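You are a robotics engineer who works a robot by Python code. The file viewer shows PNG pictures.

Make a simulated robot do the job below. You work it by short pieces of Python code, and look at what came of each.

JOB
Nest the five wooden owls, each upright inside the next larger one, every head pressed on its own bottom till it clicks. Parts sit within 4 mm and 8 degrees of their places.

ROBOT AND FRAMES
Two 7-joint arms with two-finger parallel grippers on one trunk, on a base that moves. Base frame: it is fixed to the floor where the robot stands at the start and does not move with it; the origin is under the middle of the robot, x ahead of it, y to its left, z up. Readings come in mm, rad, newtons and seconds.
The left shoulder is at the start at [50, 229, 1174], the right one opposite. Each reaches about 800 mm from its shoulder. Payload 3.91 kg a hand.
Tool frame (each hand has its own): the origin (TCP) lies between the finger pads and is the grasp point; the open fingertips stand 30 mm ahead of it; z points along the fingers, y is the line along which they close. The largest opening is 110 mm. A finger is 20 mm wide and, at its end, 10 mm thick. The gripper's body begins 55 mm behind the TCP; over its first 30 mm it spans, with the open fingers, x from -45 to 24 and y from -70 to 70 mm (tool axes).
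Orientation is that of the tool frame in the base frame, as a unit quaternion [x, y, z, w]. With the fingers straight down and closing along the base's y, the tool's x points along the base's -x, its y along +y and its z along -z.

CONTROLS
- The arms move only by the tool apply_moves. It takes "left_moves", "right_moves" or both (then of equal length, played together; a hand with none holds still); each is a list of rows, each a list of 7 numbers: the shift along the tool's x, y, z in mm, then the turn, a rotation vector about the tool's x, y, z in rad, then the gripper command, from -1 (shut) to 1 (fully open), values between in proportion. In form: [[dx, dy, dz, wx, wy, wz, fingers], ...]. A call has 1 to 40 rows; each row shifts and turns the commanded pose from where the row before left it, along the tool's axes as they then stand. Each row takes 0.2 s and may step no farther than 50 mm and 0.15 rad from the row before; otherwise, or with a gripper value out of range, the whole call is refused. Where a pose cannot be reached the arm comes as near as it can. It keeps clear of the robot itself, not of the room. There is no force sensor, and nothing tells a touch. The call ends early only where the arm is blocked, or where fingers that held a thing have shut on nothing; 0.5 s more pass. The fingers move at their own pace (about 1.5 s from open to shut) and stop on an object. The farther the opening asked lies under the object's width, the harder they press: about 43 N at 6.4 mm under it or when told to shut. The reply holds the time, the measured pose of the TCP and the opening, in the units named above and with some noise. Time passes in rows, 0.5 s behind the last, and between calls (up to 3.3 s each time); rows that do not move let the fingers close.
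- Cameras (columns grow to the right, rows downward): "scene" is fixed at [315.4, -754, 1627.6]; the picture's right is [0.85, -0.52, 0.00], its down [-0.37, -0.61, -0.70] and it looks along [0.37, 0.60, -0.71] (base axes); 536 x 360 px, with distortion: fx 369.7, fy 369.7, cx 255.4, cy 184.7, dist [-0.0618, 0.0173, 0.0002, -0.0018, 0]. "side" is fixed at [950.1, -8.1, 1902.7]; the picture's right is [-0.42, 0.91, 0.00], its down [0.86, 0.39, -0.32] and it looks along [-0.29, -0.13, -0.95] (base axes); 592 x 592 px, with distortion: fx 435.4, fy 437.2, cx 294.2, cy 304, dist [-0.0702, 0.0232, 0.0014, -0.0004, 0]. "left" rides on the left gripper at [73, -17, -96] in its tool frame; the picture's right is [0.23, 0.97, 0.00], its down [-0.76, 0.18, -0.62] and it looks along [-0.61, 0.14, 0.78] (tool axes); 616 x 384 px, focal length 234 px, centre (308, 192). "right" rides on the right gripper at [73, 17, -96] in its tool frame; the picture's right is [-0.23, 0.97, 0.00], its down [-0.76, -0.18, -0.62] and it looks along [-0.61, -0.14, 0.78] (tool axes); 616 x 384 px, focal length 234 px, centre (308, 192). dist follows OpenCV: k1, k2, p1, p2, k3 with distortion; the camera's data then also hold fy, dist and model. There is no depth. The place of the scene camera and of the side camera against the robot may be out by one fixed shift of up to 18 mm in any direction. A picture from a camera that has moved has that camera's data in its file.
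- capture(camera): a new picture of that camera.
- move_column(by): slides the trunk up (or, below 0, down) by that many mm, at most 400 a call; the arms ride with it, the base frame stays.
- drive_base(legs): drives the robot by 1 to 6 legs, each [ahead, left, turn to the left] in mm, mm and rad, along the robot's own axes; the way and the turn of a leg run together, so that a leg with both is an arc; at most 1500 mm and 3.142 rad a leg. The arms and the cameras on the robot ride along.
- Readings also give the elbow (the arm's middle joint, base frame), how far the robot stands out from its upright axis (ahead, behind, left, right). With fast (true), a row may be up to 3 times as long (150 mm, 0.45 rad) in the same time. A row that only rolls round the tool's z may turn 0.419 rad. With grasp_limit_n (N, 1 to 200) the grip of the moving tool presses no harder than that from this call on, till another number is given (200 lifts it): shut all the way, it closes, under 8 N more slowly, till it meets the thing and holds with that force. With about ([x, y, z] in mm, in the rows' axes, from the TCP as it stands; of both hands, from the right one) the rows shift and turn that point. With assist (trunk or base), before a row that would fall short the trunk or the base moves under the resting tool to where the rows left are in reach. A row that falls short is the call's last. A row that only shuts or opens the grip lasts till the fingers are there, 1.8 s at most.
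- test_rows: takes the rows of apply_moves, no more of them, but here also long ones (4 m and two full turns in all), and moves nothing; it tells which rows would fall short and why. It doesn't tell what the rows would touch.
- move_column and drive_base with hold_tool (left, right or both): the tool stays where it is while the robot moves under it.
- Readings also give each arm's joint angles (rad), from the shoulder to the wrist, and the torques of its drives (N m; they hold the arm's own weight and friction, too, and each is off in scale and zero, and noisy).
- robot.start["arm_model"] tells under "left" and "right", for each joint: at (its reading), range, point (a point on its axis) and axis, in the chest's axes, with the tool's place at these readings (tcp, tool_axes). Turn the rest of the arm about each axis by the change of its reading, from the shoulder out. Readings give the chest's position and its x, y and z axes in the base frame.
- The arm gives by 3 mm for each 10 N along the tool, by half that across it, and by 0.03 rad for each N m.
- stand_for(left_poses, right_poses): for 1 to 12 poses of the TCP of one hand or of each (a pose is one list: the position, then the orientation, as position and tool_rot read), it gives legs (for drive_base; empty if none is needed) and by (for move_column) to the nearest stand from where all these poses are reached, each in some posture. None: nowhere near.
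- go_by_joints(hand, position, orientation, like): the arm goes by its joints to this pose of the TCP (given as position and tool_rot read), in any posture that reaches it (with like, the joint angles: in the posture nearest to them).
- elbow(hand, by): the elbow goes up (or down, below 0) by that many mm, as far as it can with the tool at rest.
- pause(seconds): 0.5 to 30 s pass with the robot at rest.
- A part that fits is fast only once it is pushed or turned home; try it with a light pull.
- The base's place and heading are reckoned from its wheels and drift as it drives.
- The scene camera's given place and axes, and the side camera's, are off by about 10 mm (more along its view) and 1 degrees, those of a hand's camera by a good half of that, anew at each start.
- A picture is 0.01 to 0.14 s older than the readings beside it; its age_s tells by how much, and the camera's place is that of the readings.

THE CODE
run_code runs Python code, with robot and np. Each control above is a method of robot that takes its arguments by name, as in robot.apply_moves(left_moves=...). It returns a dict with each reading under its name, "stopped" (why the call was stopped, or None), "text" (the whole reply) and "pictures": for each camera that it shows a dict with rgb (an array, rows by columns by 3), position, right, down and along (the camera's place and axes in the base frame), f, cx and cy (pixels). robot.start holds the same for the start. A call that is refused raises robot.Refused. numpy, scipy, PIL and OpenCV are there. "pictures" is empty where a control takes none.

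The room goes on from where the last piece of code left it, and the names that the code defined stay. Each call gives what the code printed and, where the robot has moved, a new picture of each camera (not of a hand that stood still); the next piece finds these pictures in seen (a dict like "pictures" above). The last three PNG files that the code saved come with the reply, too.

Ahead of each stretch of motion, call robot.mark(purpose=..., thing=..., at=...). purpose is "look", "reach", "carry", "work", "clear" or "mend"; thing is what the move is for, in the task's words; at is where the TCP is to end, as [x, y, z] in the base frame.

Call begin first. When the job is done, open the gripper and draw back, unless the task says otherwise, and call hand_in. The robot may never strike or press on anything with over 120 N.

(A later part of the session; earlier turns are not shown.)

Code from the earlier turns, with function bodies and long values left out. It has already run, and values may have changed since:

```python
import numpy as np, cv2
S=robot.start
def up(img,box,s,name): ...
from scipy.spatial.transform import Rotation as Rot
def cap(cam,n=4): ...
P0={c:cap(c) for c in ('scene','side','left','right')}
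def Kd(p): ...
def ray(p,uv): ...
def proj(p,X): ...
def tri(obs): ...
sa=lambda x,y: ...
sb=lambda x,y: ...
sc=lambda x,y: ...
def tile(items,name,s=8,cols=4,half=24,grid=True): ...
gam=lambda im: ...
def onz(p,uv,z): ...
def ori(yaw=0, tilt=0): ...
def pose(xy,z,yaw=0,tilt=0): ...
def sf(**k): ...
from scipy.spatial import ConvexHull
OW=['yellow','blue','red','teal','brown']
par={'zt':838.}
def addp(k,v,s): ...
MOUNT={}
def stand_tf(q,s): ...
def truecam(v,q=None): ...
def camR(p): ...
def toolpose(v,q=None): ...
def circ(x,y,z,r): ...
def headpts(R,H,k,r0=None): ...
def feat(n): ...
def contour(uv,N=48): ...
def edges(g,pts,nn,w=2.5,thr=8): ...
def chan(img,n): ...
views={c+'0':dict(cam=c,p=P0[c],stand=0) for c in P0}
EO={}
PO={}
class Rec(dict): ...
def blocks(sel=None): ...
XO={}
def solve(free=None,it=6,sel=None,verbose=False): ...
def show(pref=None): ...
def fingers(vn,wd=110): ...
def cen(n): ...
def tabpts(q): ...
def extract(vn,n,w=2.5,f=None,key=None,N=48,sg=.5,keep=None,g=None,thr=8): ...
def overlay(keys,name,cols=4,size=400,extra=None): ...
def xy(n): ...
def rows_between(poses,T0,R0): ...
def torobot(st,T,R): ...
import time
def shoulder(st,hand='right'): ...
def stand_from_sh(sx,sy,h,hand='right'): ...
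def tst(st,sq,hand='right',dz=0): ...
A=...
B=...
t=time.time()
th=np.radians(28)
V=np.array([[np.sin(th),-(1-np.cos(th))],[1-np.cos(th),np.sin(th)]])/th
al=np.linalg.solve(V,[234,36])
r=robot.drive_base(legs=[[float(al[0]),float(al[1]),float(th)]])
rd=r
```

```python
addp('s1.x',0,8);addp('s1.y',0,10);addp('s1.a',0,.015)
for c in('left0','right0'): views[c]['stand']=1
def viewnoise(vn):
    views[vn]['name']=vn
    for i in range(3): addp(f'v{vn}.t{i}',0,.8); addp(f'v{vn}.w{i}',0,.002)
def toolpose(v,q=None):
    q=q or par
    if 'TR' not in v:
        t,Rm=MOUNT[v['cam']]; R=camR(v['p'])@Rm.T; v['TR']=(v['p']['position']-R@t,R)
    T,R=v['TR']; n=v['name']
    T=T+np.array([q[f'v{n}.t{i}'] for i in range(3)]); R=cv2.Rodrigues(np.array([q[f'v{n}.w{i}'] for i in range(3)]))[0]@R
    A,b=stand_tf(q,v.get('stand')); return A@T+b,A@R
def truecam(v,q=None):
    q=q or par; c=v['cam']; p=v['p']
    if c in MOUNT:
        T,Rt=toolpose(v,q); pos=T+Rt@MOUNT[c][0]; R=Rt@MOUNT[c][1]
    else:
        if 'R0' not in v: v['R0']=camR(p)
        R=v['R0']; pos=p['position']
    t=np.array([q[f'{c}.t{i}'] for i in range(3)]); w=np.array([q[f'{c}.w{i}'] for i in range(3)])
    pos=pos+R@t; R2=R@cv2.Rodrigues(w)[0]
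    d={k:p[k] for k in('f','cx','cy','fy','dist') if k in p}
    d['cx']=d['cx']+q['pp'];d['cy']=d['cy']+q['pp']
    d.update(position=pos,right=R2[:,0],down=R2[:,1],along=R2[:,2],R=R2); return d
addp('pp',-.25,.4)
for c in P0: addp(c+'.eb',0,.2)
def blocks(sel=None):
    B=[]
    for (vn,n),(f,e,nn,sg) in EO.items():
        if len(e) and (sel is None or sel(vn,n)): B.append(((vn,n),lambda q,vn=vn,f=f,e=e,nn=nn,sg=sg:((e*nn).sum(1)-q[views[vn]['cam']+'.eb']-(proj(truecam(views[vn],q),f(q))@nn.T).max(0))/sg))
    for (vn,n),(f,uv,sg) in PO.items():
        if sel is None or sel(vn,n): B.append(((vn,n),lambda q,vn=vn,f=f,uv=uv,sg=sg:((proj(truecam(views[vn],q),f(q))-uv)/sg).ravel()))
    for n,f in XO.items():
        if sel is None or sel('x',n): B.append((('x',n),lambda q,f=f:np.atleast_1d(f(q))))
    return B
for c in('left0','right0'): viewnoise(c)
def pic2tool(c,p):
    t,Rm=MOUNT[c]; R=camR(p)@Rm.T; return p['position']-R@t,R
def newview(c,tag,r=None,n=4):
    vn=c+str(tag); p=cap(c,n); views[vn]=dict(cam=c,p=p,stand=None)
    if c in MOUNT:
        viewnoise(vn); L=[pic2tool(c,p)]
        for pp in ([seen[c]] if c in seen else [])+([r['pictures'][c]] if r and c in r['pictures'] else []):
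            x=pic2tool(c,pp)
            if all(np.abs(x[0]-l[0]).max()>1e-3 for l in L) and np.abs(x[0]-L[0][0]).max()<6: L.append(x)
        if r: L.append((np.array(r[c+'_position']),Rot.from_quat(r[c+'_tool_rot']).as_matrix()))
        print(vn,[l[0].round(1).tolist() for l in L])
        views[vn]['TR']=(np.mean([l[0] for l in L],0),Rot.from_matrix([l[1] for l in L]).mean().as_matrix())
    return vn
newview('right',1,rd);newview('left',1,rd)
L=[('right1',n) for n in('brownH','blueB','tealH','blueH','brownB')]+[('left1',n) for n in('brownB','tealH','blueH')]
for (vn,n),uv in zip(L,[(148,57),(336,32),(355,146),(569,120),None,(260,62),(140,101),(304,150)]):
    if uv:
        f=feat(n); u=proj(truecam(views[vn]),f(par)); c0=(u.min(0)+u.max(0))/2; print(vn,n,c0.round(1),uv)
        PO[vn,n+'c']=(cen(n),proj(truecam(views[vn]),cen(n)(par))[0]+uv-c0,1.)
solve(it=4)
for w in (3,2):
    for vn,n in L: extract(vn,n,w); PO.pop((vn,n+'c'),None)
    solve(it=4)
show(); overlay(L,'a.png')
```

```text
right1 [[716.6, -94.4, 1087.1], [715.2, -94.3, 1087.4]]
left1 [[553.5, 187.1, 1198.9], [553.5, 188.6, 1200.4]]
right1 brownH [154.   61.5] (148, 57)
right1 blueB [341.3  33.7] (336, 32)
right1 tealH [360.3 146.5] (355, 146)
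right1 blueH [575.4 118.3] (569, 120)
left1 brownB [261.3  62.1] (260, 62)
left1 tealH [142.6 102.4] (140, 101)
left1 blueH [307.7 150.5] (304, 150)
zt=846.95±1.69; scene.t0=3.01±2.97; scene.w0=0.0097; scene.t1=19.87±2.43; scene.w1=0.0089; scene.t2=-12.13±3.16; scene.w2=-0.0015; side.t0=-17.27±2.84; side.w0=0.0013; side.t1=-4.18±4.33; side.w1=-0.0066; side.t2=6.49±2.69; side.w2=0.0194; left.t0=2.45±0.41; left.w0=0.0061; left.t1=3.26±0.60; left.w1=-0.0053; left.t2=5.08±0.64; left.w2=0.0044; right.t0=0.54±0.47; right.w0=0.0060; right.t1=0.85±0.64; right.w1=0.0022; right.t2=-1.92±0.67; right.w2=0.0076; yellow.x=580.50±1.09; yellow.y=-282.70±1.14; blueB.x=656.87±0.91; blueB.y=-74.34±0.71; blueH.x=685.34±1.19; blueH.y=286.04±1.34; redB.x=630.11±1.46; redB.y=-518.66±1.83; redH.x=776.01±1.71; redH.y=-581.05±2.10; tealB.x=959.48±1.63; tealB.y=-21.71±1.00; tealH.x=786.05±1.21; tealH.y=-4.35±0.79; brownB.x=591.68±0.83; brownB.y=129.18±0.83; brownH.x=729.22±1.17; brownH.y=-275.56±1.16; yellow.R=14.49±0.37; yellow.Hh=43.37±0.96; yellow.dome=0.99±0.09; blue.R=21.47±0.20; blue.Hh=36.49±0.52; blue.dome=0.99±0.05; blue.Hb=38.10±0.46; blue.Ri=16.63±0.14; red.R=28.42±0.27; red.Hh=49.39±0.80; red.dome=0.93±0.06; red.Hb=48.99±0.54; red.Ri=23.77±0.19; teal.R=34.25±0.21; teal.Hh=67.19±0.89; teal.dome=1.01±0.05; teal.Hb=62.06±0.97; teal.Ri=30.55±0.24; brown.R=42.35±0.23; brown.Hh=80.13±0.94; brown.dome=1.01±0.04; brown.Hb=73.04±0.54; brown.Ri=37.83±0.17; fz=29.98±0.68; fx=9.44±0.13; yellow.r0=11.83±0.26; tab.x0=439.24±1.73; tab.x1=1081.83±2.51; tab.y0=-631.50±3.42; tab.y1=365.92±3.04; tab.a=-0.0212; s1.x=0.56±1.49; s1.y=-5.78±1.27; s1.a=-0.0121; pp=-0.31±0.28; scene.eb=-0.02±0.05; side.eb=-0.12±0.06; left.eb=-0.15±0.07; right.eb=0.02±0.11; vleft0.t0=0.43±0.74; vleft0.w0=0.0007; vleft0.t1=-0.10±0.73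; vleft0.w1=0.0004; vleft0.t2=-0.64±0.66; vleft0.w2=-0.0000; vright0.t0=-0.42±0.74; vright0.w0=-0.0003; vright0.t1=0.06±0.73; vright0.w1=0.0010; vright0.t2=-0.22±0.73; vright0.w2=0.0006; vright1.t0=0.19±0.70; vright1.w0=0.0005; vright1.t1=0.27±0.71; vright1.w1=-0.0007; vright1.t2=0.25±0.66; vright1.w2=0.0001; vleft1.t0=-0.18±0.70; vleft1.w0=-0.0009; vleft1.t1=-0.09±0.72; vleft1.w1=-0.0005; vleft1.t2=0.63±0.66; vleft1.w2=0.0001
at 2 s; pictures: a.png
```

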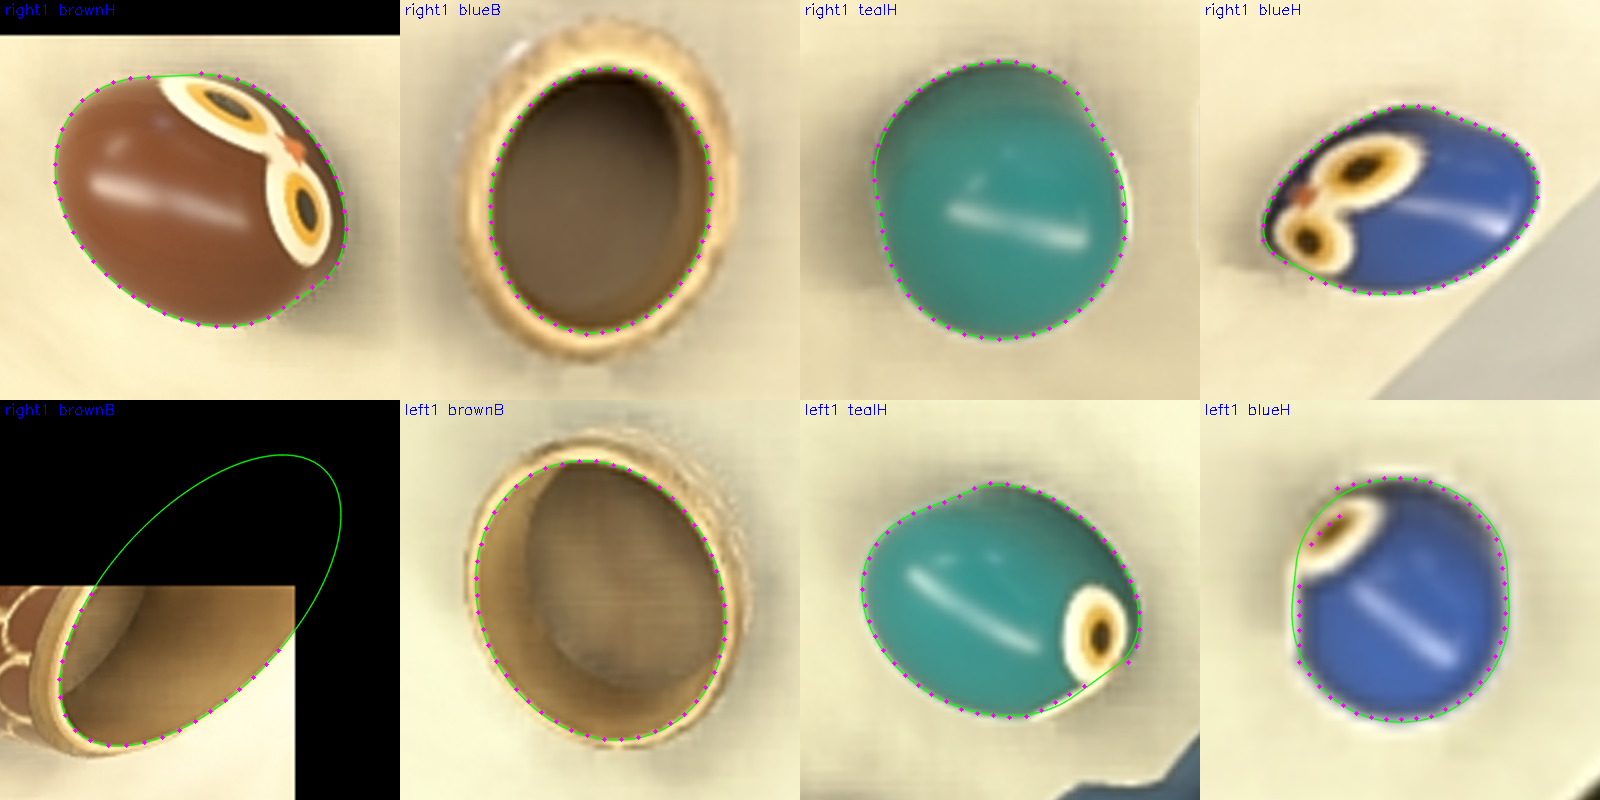

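```python
cmd={'right':[np.array([716.2,-94.3,1087.4]),ori(26.05),110.],'left':[np.array([553.5,187.8,1200.3]),ori(26.05),110.]}
def curve(pts,rad=40):
    pts=[np.array(p,float) for p in pts]; out=[pts[0]]
    for i in range(1,len(pts)-1):
        a,b,c=pts[i-1:i+2]; la,lc=np.linalg.norm(a-b),np.linalg.norm(c-b)
        p=b+(a-b)/la*min(rad,la*.5); q=b+(c-b)/lc*min(rad,lc*.5)
        out+=[(1-t)**2*p+2*t*(1-t)*b+t*t*q for t in np.linspace(0,1,12)]
    return np.array(out+[pts[-1]])
def plan(pts,R1=None,w1=None,hand='right',v=42,acc=14,rad=60,rwin=(0,1),wwin=(0,.8),start=None,n=None):
    T0,R0,w0=start or cmd[hand]; R1=R0 if R1 is None else R1; w1=w0 if w1 is None else w1
    C=curve([T0]+list(pts),rad); s=np.r_[0,np.cumsum(np.linalg.norm(np.diff(C,axis=0),axis=1))]; L=s[-1]
    rv=(R0.inv()*R1).as_rotvec(); ang=np.linalg.norm(rv)
    if ang>1e-6: v=min(v,.14*L*(rwin[1]-rwin[0])/ang)
    N=n or 1
    while True:
        st=np.array([min(v,acc*(i+.7),acc*(N-i-.5)) for i in range(N)])
        if st.sum()>=L: break
        N+=1
    u=np.cumsum(st)/st.sum(); out=[]
    for x in u:
        T=np.array([np.interp(x*L,s,C[:,k]) for k in range(3)])
        fr=np.clip((x-rwin[0])/(rwin[1]-rwin[0]),0,1); fw=np.clip((x-wwin[0])/(wwin[1]-wwin[0]),0,1)
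        out.append([T,R0*Rot.from_rotvec(rv*fr),w0+(w1-w0)*fw])
    return out
def torows(P,hand='right'): return rows_between([(T,R,np.clip(w/55-1,-1,1)) for T,R,w in P],cmd[hand][0],cmd[hand][1])
LOG=[]
def run(P,PL=None,test=True,**kw):
    global last
    k={'right_moves':torows(P)}
    if PL: k['left_moves']=torows(PL,'left')
    if test:
        t=robot.test_rows(**k)['text']
        if 'every row is in reach' not in t: print('NOT RUN:',t); raise RuntimeError(t)
    r=robot.apply_moves(**k,**kw); last=r
    cmd['right']=list(P[-1])
    if PL: cmd['left']=list(PL[-1])
    e=np.array(r['right_position'])-cmd['right'][0]; er=(Rot.from_quat(r['right_tool_rot'])*cmd['right'][1].inv()).as_rotvec()
    LOG.append((list(cmd['right']),{a:b for a,b in r.items() if a!='pictures'}))
    print(f"rows {len(P)} t {r['t']} stopped {r['stopped']} cmd {cmd['right'][0].round(1)} err {e.round(1)} rot {er.round(3)} width {r['right_width']}\n q {r['right_joint angles']} tau {r['right_joint torques']} chest {r['chest position']}")
    if r['stopped']: print(r['text']); raise RuntimeError('stopped')
    return r
P=plan([[*xy('yellow'),1000],[*xy('yellow'),945]],ori(-5),56)
lt=cmd['left'][0]+Rot.from_euler('z',26,degrees=True).apply([0,270,0])
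PL=plan([lt],hand='left',n=len(P)); print(len(P),len(PL))
robot.mark(purpose='reach',thing='smallest (yellow) owl',at=[*map(float,xy('yellow')),898.])
run(P,PL);
```

```text
10 10
rows 10 t 4.5 stopped None cmd [ 580.5 -282.7  945. ] err [-0.5  0.2 -2.2] rot [ 0.004 -0.002  0.003] width 56.4
 q [0.651, 2.281, -1.251, 2.459, 1.613, -0.866, 0.799] tau [-0.23, 7.21, 4.25, -0.79, 0.04, 0.09, 0.0] chest [238.4, 32.9, 1173.9]
at 5 s; pictures: scene, right, left, side
```

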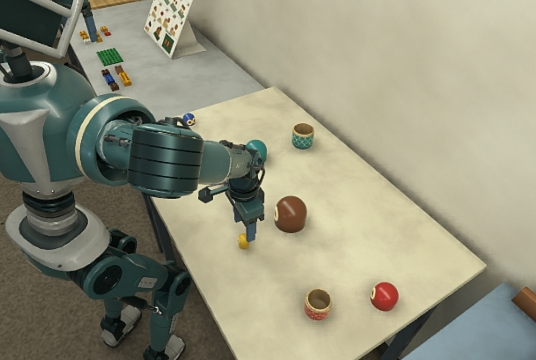

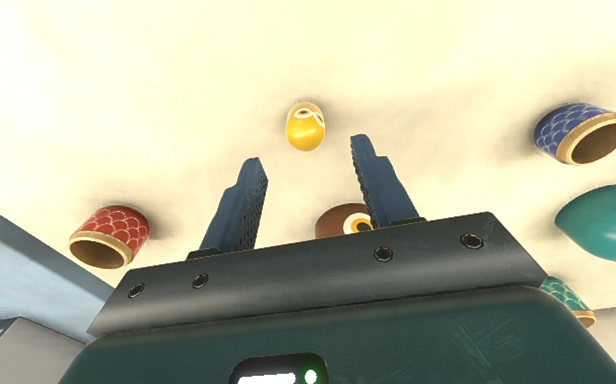

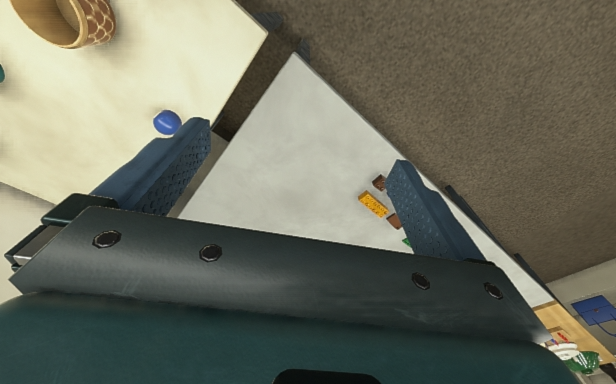

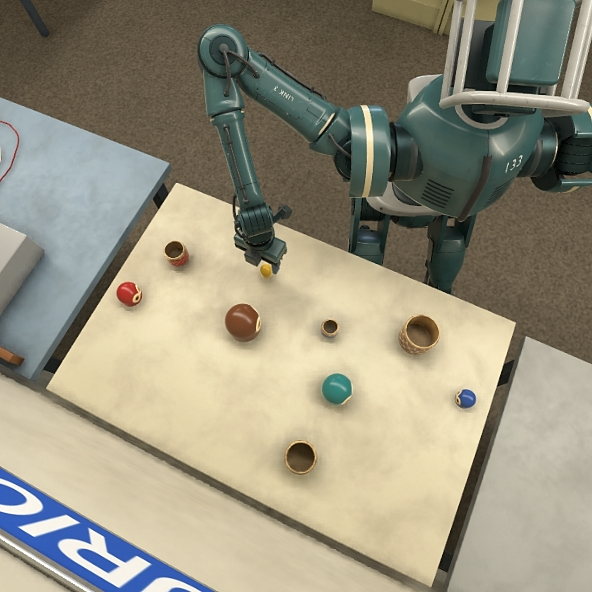

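```python
vn=newview('right',2,last)
L=[(vn,n) for n in('yellow','blueB','redB')]
for w in (4,2):
    for a,n in L: extract(a,n,w)
    solve(it=3)
show(('zt','yellow','blue','right','v'+vn)); overlay(L,'a.png',cols=3,size=560)
im=views[vn]['p']['rgb']
tile([(im,(575,134),'b'),(im,(110,236),'r')],'b.png',s=9,cols=2,half=46)
print(proj(truecam(views[vn]),fingers(vn,56.2)(par)).round(1))
tile([(gam(im),(258,168),'f'),(gam(im),(356,148),'f')],'c.png',s=14,cols=2)
def fk(r,hand='right'):
    m=S['arm_model'][hand]; q=np.array(r[hand+'_joint angles'])-m['at']
    T=np.array(m['tcp'],float); R=np.array(m['tool_axes']).T
    for i in range(6,-1,-1):
        a=np.array(m['axis'][i]);a/=np.linalg.norm(a); Q=Rot.from_rotvec(a*q[i]).as_matrix(); p=np.array(m['point'][i]); T=p+Q@(T-p); R=Q@R
    C=np.array(r['chest axes']).T
    return np.array(r['chest position'])+C@T,C@R
print(fk(last),fk(rd))
```

```text
right2 [[581.3, -281.9, 945.3], [580.0, -282.5, 942.8]]
zt=845.83±1.27; right.t0=0.48±0.38; right.w0=0.0059; right.t1=0.83±0.58; right.w1=0.0025; right.t2=-1.91±0.66; right.w2=0.0083; yellow.x=579.74±0.71; yellow.y=-282.60±0.68; blueB.x=656.58±0.69; blueB.y=-74.29±0.56; blueH.x=685.36±1.09; blueH.y=286.78±1.21; yellow.R=14.34±0.13; yellow.Hh=43.94±0.84; yellow.dome=1.01±0.08; blue.R=21.61±0.18; blue.Hh=36.73±0.51; blue.dome=0.99±0.05; blue.Hb=38.14±0.45; blue.Ri=16.77±0.11; yellow.r0=12.24±0.20; right.eb=-0.07±0.09; vright2.t0=0.55±0.63; vright2.w0=0.0004; vright2.t1=-0.22±0.62; vright2.w1=-0.0010; vright2.t2=0.61±0.59; vright2.w2=0.0001
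[[258.7 156.4]
 [268.8 180.5]
 [348.8 136.5]
 [352.6 163.4]]
(array([ 582.37824398, -283.92380701,  944.72111128]), array([[-0.9965211 ,  0.08394743,  0.00351563],
       [ 0.08396391,  0.99651064,  0.00491479],
       [-0.00307678,  0.00523346, -0.99998471]])) (array([ 716.83338946,  -95.13483452, 1087.34665667]), array([[-8.99136991e-01, -4.37699237e-01,  7.84359823e-04],
       [-4.37700151e-01,  8.99134422e-01,  1.12934633e-03],
       [-1.14685496e-03,  6.74376917e-04, -1.00000238e+00]]))
at 5 s; pictures: a.png, b.png, c.png
```

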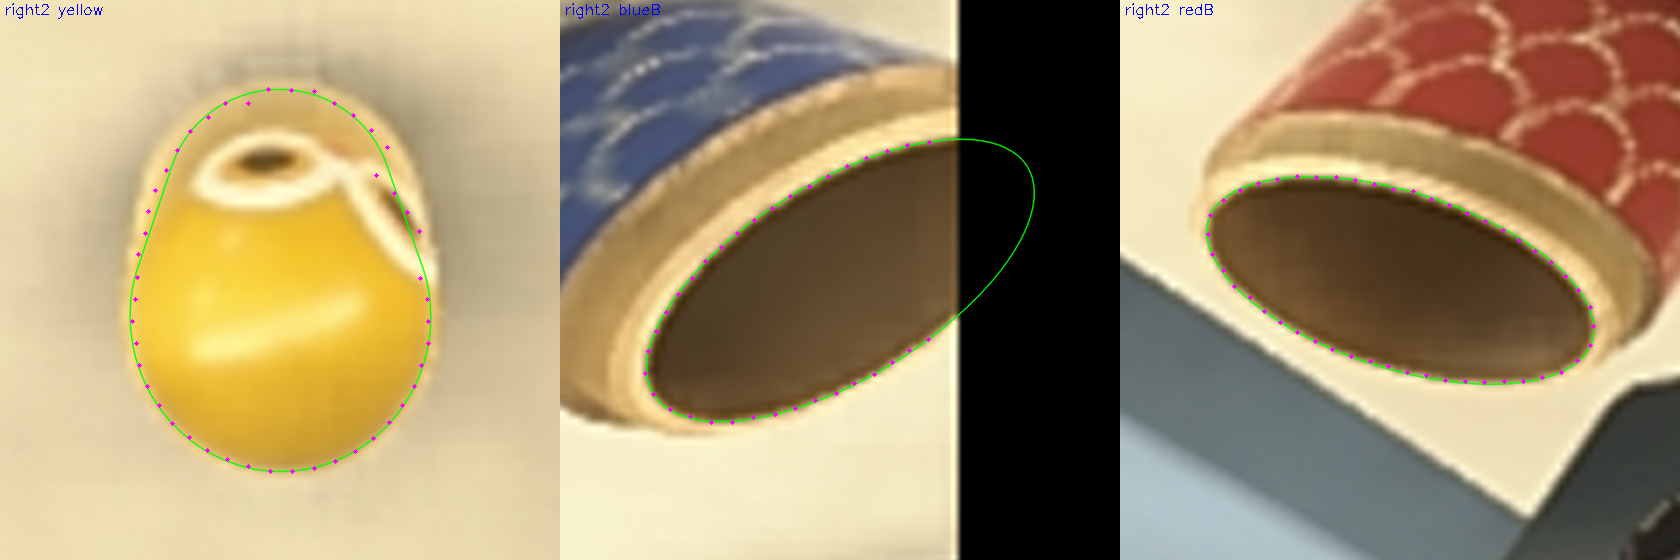

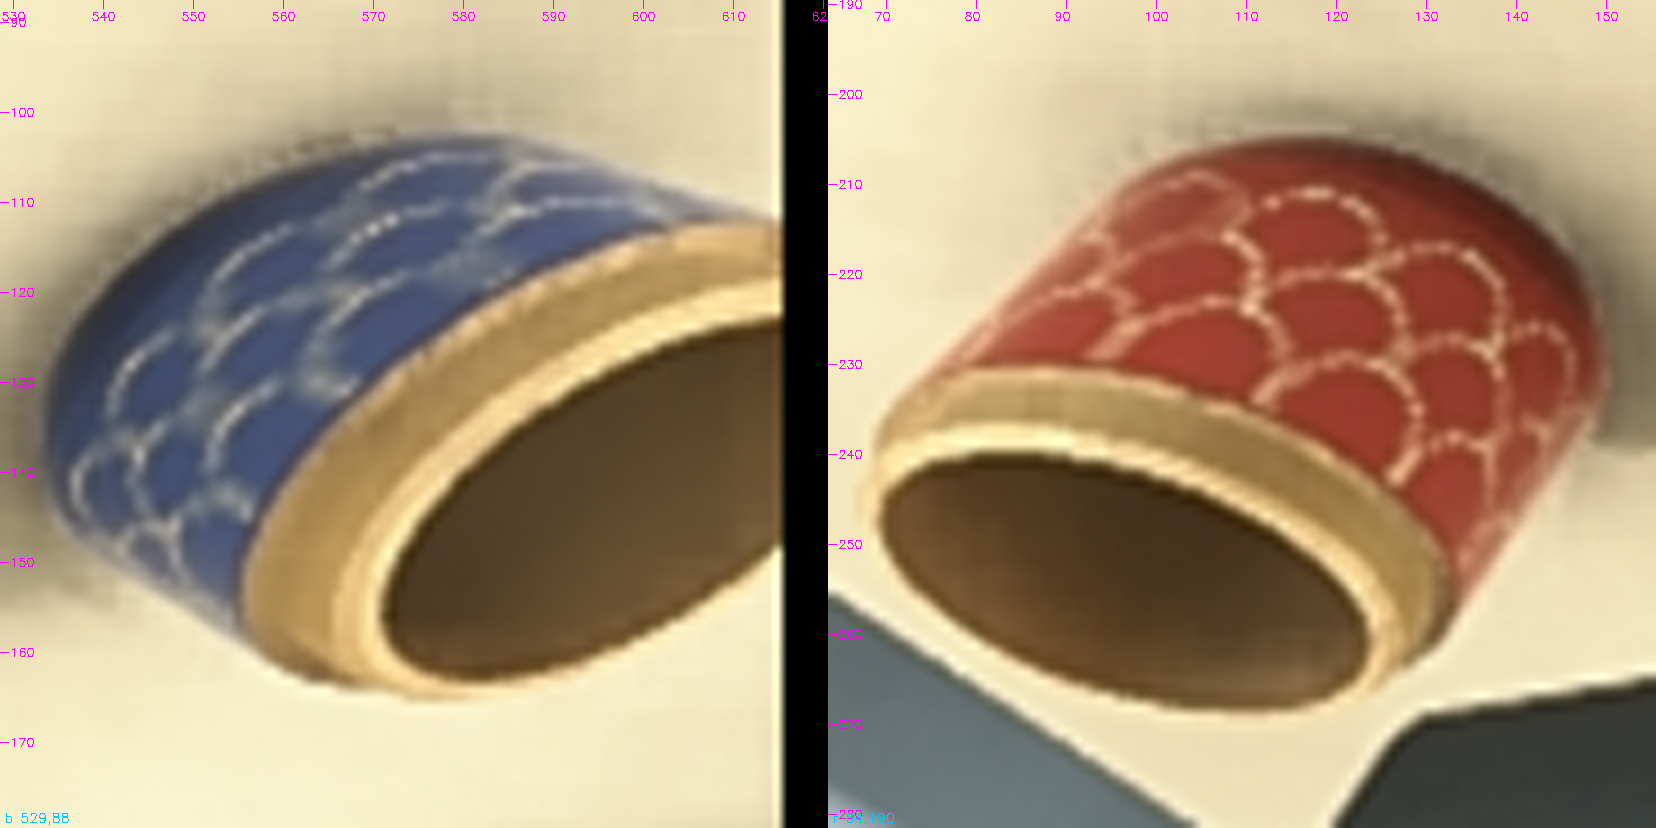

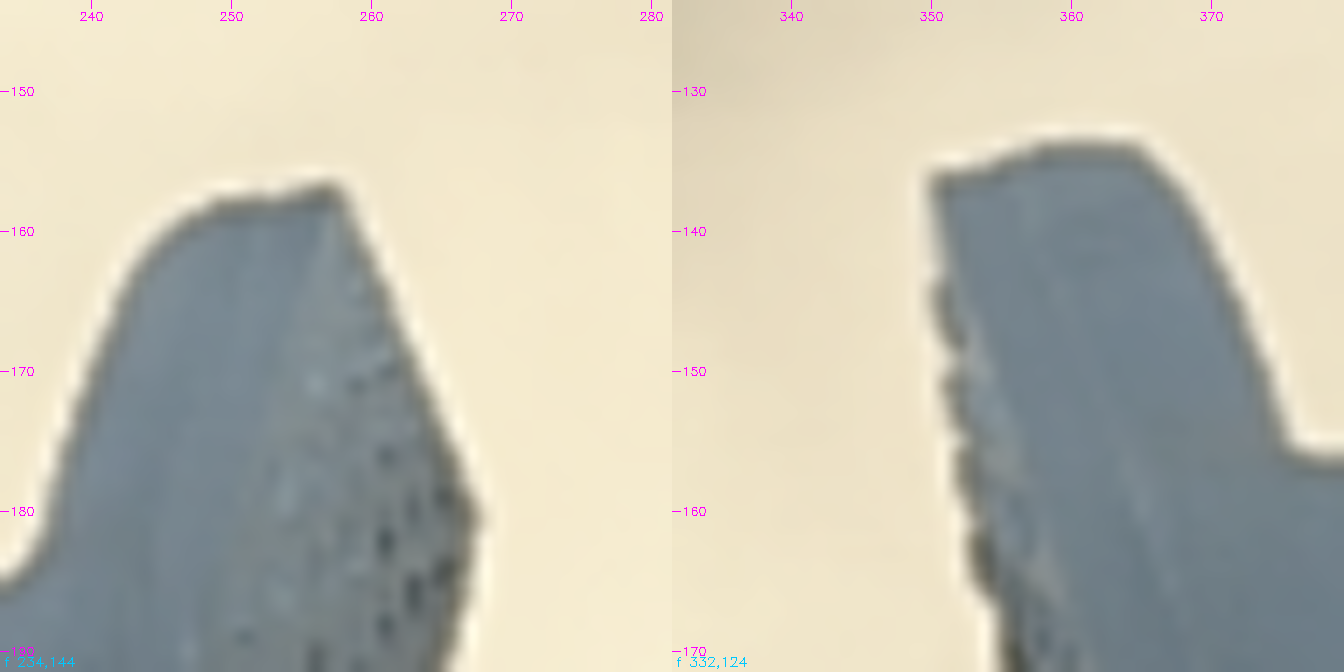

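```python
addp('fw',.5,1.)
def fingers(vn,wd=110):
    def f(q):
        T,R=toolpose(views[vn],q); a=q['fx'];z=q['fz'];h=wd/2+q['fw']
        return T+np.array([[a,-h,z],[-a,-h,z],[a,h,z],[-a,h,z]])@R.T
    return f
for c in('left0','right0'): PO[c,'fing']=(fingers(c),)+PO[c,'fing'][1:]
PO['right2','fing']=(fingers('right2',56.2),np.array([[257.8,156.4],[268,180.4],[349.7,135.9],[353.6,163]]),.5)
for o in OW[1:]: addp(o+'.lip',6,3); addp(o+'.Rb',par[o+'.R'],2)
def seam(n):
    o=n[:-1]; return lambda q:circ(q[n+'.x'],q[n+'.y'],q['zt']+q[o+'.Hb']-q[o+'.lip'],q[o+'.Rb'])
def nearside(vn,n,lim=.25):
    cam=truecam(views[vn]); o=n[:-1]; z=par['zt']+par[o+'.Hb']-par[o+'.lip']; c=xy(n); d=cam['position'][:2]-c; d/=np.linalg.norm(d)
    def keep(pts,nn):
        X=onz(cam,pts,z)[:,:2]-c; return (X/np.linalg.norm(X,axis=1,keepdims=True))@d>lim
    return keep
def ex_seam(vn,n,w=2,lim=.25): extract(vn,n,w,f=seam(n),key=n+'s',keep=nearside(vn,n,lim),g=-chan(views[vn]['p']['rgb'],''),N=64)
def chan(img,n):
    f=img.astype(float)
    if n.startswith('yellow'): return f@np.array([.2,.4,.4])
    return f@np.array([.3,.59,.11])
for w in (2.5,1.5):
    for n in('blueB','redB'): ex_seam('right2',n,w)
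    for (a,n) in list(EO):
        if n in('yellow','redH','tealH'): extract(a,n,1.5,N=32)
    solve(it=3)
show(('zt','yellow','blue','red','teal','brown','right','f')); overlay([('right2',['blueB','blueBs']),('right2',['redB','redBs']),('right2','yellow')],'a.png',cols=3,size=560)
```

```text
zt=848.39±1.64; right.t0=0.43±0.36; right.w0=0.0066; right.t1=1.27±0.59; right.w1=0.0028; right.t2=-4.19±1.18; right.w2=0.0086; yellow.x=578.68±0.87; yellow.y=-282.42±0.68; blueB.x=655.25±0.87; blueB.y=-74.43±0.56; blueH.x=684.01±1.18; blueH.y=286.14±1.26; redB.x=628.03±1.13; redB.y=-518.65±1.21; redH.x=773.78±1.41; redH.y=-581.04±1.43; tealB.x=957.88±1.49; tealB.y=-22.05±0.89; tealH.x=784.42±1.15; tealH.y=-4.51±0.72; brownB.x=590.23±0.85; brownB.y=129.15±0.80; brownH.x=727.40±1.04; brownH.y=-275.64±0.76; yellow.R=14.33±0.14; yellow.Hh=43.55±0.89; yellow.dome=1.00±0.08; blue.R=21.56±0.18; blue.Hh=36.70±0.51; blue.dome=0.99±0.05; blue.Hb=38.02±0.45; blue.Ri=16.74±0.12; red.R=28.69±0.25; red.Hh=49.13±0.78; red.dome=0.92±0.06; red.Hb=48.90±0.50; red.Ri=23.74±0.15; teal.R=34.26±0.20; teal.Hh=66.98±0.98; teal.dome=0.98±0.06; teal.Hb=61.98±0.94; teal.Ri=30.63±0.22; brown.R=42.43±0.21; brown.Hh=80.30±0.91; brown.dome=1.02±0.04; brown.Hb=73.25±0.49; brown.Ri=37.91±0.15; fz=30.11±0.68; fx=9.61±0.12; yellow.r0=12.43±0.23; right.eb=-0.07±0.09; fw=0.95±0.33; blue.lip=7.38±0.33; blue.Rb=21.71±0.32; red.lip=7.88±0.34; red.Rb=27.73±0.42; teal.lip=6.00±3.00; teal.Rb=34.42±2.00; brown.lip=6.00±3.00; brown.Rb=42.48±2.00
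at 5 s; pictures: a.png
```

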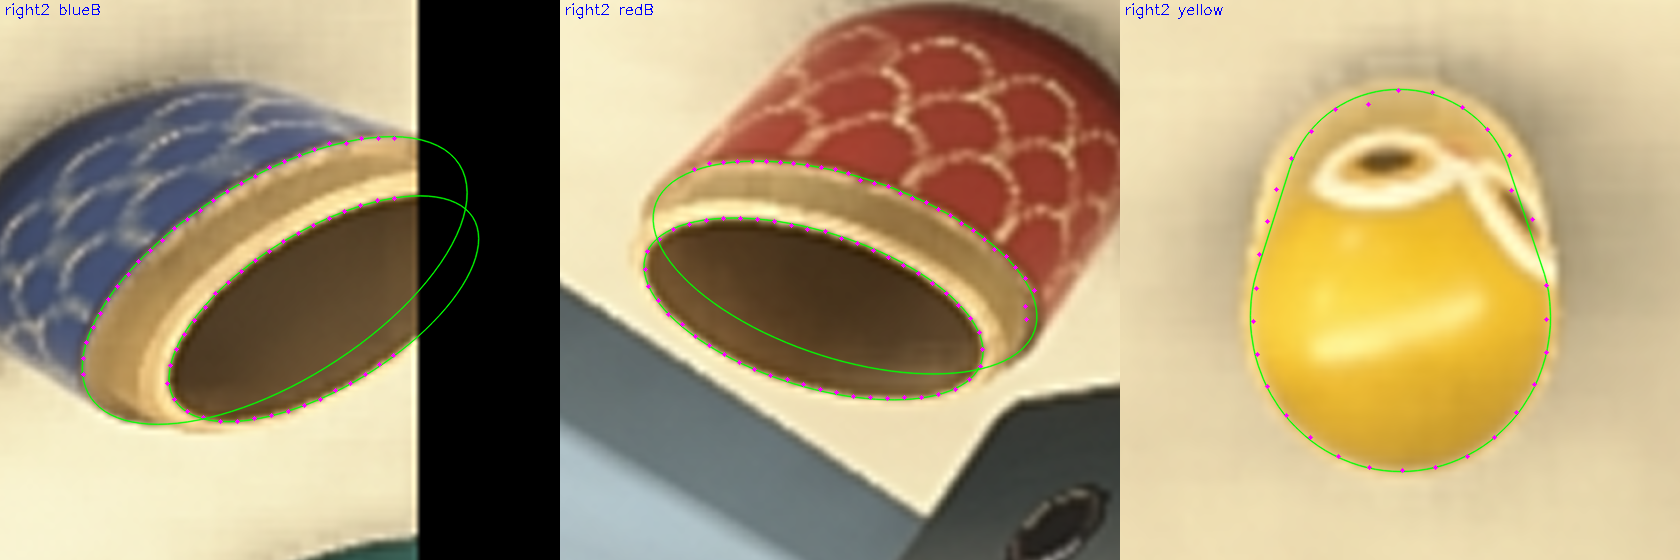

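```python
G=np.array([578.5,-282.6,903.])
robot.mark(purpose='reach',thing='smallest (yellow) owl',at=G.tolist())
P=plan([G],w1=44,wwin=(0,1)); P.append([G,P[-1][1],0.])
run(P,grasp_limit_n=25);
```

```text
rows 5 t 6.5 stopped None cmd [ 578.5 -282.6  903. ] err [-1.3  0.6 -0.6] rot [ 0.004 -0.002  0.003] width 27.3
 q [0.593, 2.168, -1.349, 2.435, 1.412, -0.778, 0.937] tau [0.24, 7.22, 4.09, -0.28, 0.12, 0.1, -0.05] chest [238.5, 32.9, 1173.9]
at 7 s; pictures: scene, right, side
```

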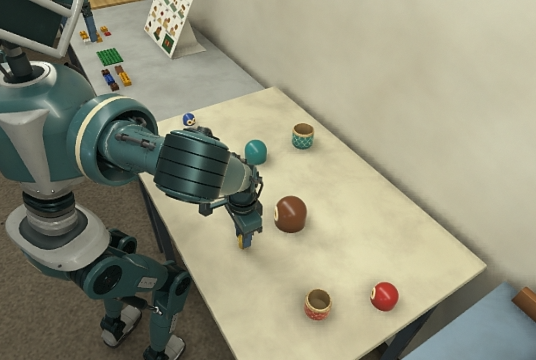

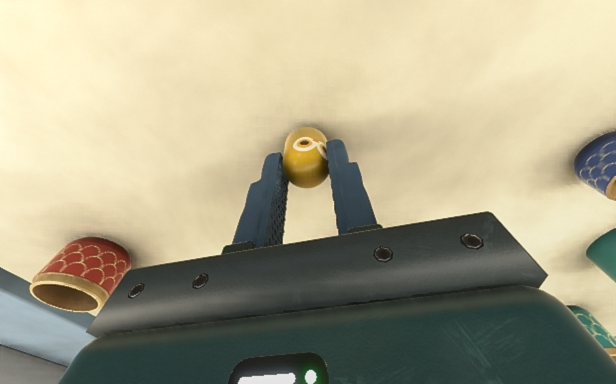

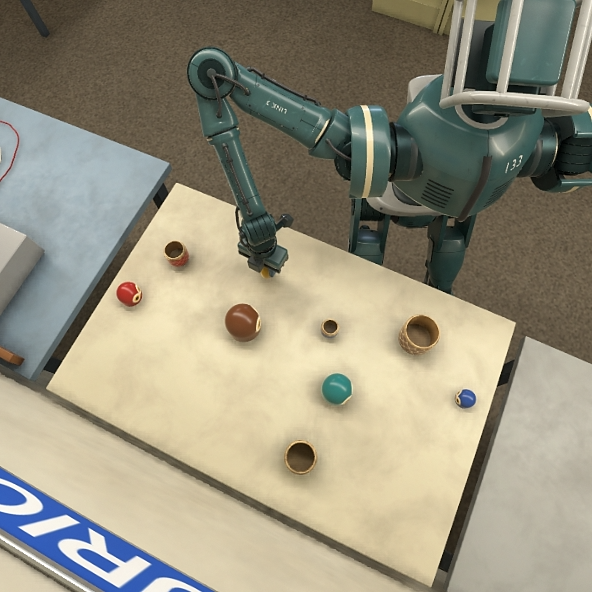

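```python
vn=newview('right',3,last)
B=xy('blueB')
robot.mark(purpose='carry',thing='smallest (yellow) owl',at=[*map(float,B),918.])
P=plan([[580,-282,965],[628,-200,972],[*B,972],[*B,955]],ori(25),rwin=(.1,.95))
run(P);
```

```text
right3 [[577.9, -280.8, 902.5], [577.2, -282.0, 902.4]]
rows 10 t 9.0 stopped None cmd [655.3 -74.4 955. ] err [ 0.  -0.4  0.6] rot [ 0.004  0.001 -0.001] width 27.1
 q [0.649, 1.164, -0.644, 2.307, 1.361, -1.815, 0.977] tau [6.84, 5.76, 5.64, 1.16, 0.12, 0.2, -0.02] chest [237.9, 32.8, 1172.3]
at 9 s; pictures: scene, right, side
```

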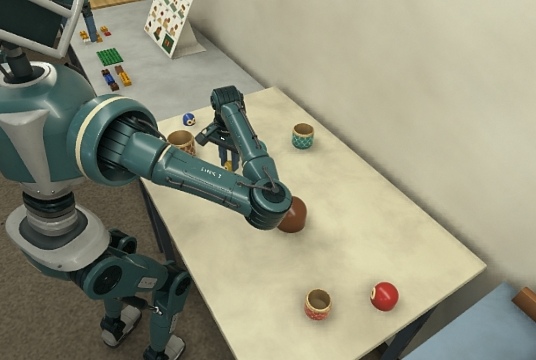

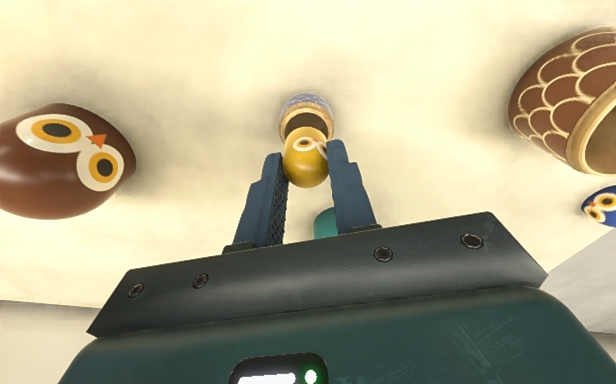

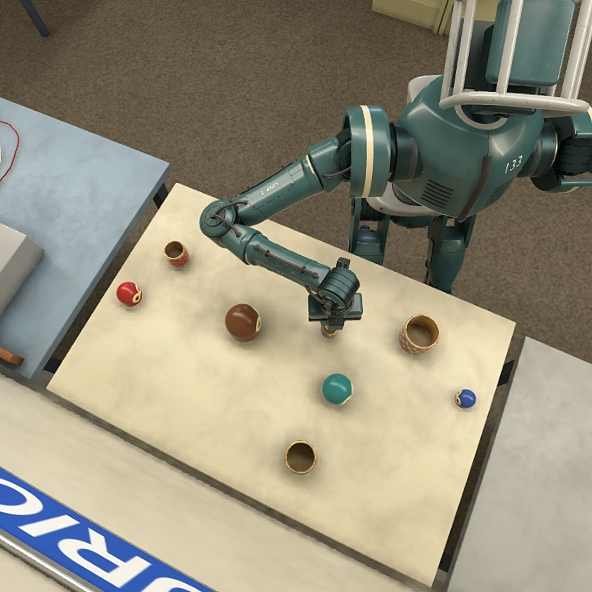

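```python
vn=newview('right',4,last)
def heldpose(vn,h,q):
    T,R=toolpose(views[vn],q)
    Ro=R@cv2.Rodrigues(np.array([q[h+'.a'],q[h+'.b'],0.]))[0]@np.diag([-1.,1,-1])
    return T+R@np.array([q[h+'.x'],q[h+'.y'],q[h+'.z']]),Ro
def held(vn,h,o):
    def f(q):
        T,R=heldpose(vn,h,q); return headpts(q[o+'.R'],q[o+'.Hh'],q[o+'.dome'],q.get(o+'.r0'))@R.T+T
    return f
def addheld(h,z,x=0):
    addp(h+'.x',x,3);addp(h+'.y',0,.3);addp(h+'.z',z,3);addp(h+'.a',0,.005);addp(h+'.b',0,.02)
def notfinger(vn,wd,m=3):
    T,R=toolpose(views[vn]); cam=truecam(views[vn]); M=np.zeros((384,616),np.uint8)
    for s in(-1,1):
        pts=np.array([[x,s*(wd/2+y),z] for x in(-10,10) for y in(0,13) for z in(30,-55)])
        uv=proj(cam,T+pts@R.T); cv2.fillConvexPoly(M,uv[ConvexHull(uv).vertices].round().astype(np.int32),1)
    cv2.fillConvexPoly(M,np.array([[128,266],[492,210],[616,340],[616,383],[50,383]]),1)
    M=cv2.dilate(M,np.ones((2*m+1,2*m+1),np.uint8))
    return lambda pts,nn:M[np.clip(pts[:,1].round().astype(int),0,383),np.clip(pts[:,0].round().astype(int),0,615)]==0
addheld('hy',55)
XO['hy']=lambda q:(heldpose('right3','hy',q)[0]-[q['yellow.x'],q['yellow.y'],q['zt']])/[.5,2,.3]
for w in(3,2):
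    for a in('right3','right4'): extract(a,'yellow',w,f=held(a,'hy','yellow'),key='hy',keep=notfinger(a,27),sg=1.)
    extract('right3','redB',w); ex_seam('right3','redB',w)
    extract(vn,'blueB',w,keep=lambda p,n:n[:,1]<.1)
    solve(it=3)
show(('zt','blue','right','hy','v'+vn)); print(heldpose(vn,'hy',par)[0]-[*xy('blueB'),par['zt']+par['blue.Hb']])
overlay([('right3','hy'),(vn,['blueB','hy'])],'a.png',cols=2,size=800)
```

```text
right4 [[655.9, -74.4, 956.0], [655.3, -74.8, 955.6]]
zt=848.99±1.33; right.t0=0.59±0.34; right.w0=0.0044; right.t1=0.91±0.55; right.w1=0.0021; right.t2=-4.37±1.04; right.w2=0.0089; blueB.x=655.22±0.72; blueB.y=-74.41±0.45; blueH.x=684.20±1.04; blueH.y=285.88±1.10; blue.R=21.64±0.18; blue.Hh=36.76±0.50; blue.dome=0.99±0.05; blue.Hb=37.86±0.44; blue.Ri=16.81±0.11; right.eb=-0.14±0.09; blue.lip=7.44±0.33; blue.Rb=21.72±0.32; vright4.t0=0.01±0.49; vright4.w0=0.0001; vright4.t1=0.05±0.44; vright4.w1=-0.0000; vright4.t2=-0.10±0.71; vright4.w2=0.0000; hy.x=-0.43±0.64; hy.y=-0.22±0.20; hy.z=53.09±1.24; hy.a=-0.0012; hy.b=-0.0119
[ 0.84039462  0.05953888 15.75100249]
at 9 s; pictures: a.png
```

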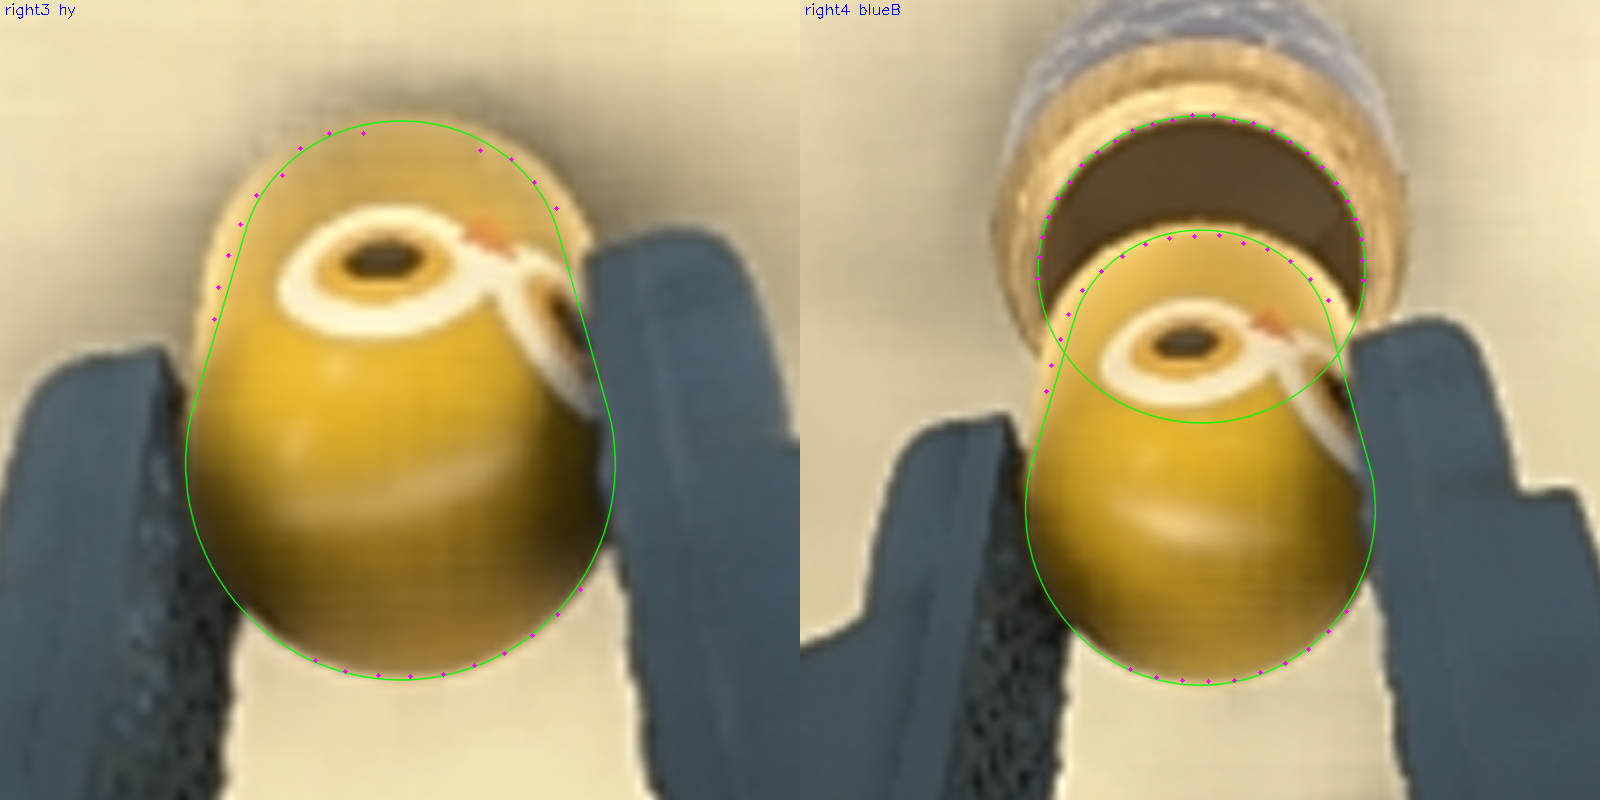

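```python
G=np.array([654.7,-74.5,917.2])
robot.mark(purpose='carry',thing='smallest (yellow) owl',at=G.tolist())
P=plan([[654.7,-74.5,943],G],v=12,acc=6,rad=3); P.append([G,P[-1][1],0.]); P.append([G,P[-1][1],36.])
run(P);
```

```text
rows 7 t 10.6 stopped None cmd [654.7 -74.5 917.2] err [ 0.8  1.6 -0.9] rot [ 0.002 -0.002 -0.001] width 36.0
 q [0.565, 1.161, -0.695, 2.285, 1.251, -1.724, 0.953] tau [6.01, 6.16, 4.84, 1.41, -0.01, 0.2, 0.03] chest [237.8, 32.8, 1172.4]
at 11 s; pictures: scene, right, side
```

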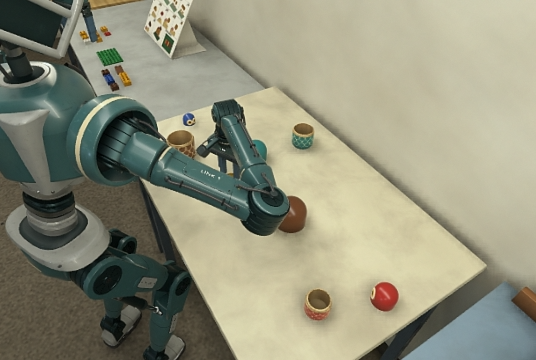

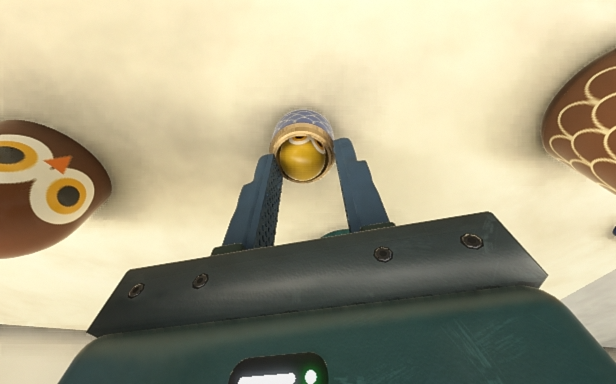

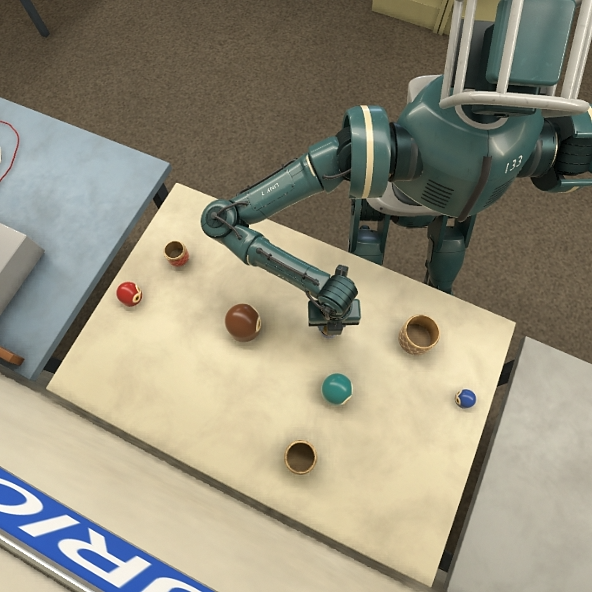

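```python
vn=newview('right',5,last)
for k in list(EO):
    if k[1] in('yellow','hy'): EO.pop(k)
XO.pop('hy')
def moved(n,tag,s=1.):
    addp(n+tag+'.x',par[n+'.x'],50);addp(n+tag+'.y',par[n+'.y'],50)
    XO[n+tag]=lambda q:np.array([q[n+tag+'.x']-q[n+'.x'],q[n+tag+'.y']-q[n+'.y']])/s
addp('yin.x',par['blueB.x'],3);addp('yin.y',par['blueB.y'],3);addp('yin.z',4,3)
yin=lambda q:headpts(14.4,43.6,1.)+np.array([q['yin.x'],q['yin.y'],q['zt']+q['yin.z']])
par['yellow.R']=14.4
for w in(3,1.5):
    extract(vn,'blueB',w,keep=notfinger(vn,36,1)); ex_seam(vn,'blueB',w,.5)
    for a in('right4',vn): extract(a,'brownH',w,N=96)
    solve(it=3)
show(('zt','blue','brown','right','v'+vn))
EO[vn,'yin']=(yin,np.zeros((0,2)),np.zeros((0,2)),1)
overlay([(vn,['blueB','blueBs','yin']),(vn,'brownH'),('right4','brownH')],'a.png',cols=2,size=700)
tile([(views[vn]['p']['rgb'],(303,148),'')],'b.png',s=10,cols=1,half=48)
```

```text
right5 [[656.4, -73.5, 916.5], [655.5, -72.9, 916.3]]
zt=848.11±1.47; right.t0=1.01±0.35; right.w0=0.0014; right.t1=0.54±0.55; right.w1=-0.0004; right.t2=-4.44±1.17; right.w2=0.0092; blueB.x=655.46±0.75; blueB.y=-75.06±0.42; blueH.x=684.72±1.03; blueH.y=285.55±1.10; brownB.x=590.63±0.74; brownB.y=128.56±0.69; brownH.x=727.51±0.94; brownH.y=-276.38±0.66; blue.R=21.62±0.18; blue.Hh=36.85±0.50; blue.dome=0.98±0.05; blue.Hb=38.72±0.40; blue.Ri=16.80±0.10; brown.R=42.45±0.16; brown.Hh=80.19±0.35; brown.dome=0.98±0.02; brown.Hb=73.55±0.44; brown.Ri=37.96±0.15; right.eb=-0.13±0.09; blue.lip=7.30±0.23; blue.Rb=21.81±0.19; brown.lip=6.00±3.00; brown.Rb=42.48±2.00; vright5.t0=-0.94±0.43; vright5.w0=-0.0032; vright5.t1=0.74±0.40; vright5.w1=-0.0010; vright5.t2=0.53±0.49; vright5.w2=-0.0016
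at 11 s; pictures: a.png, b.png
```

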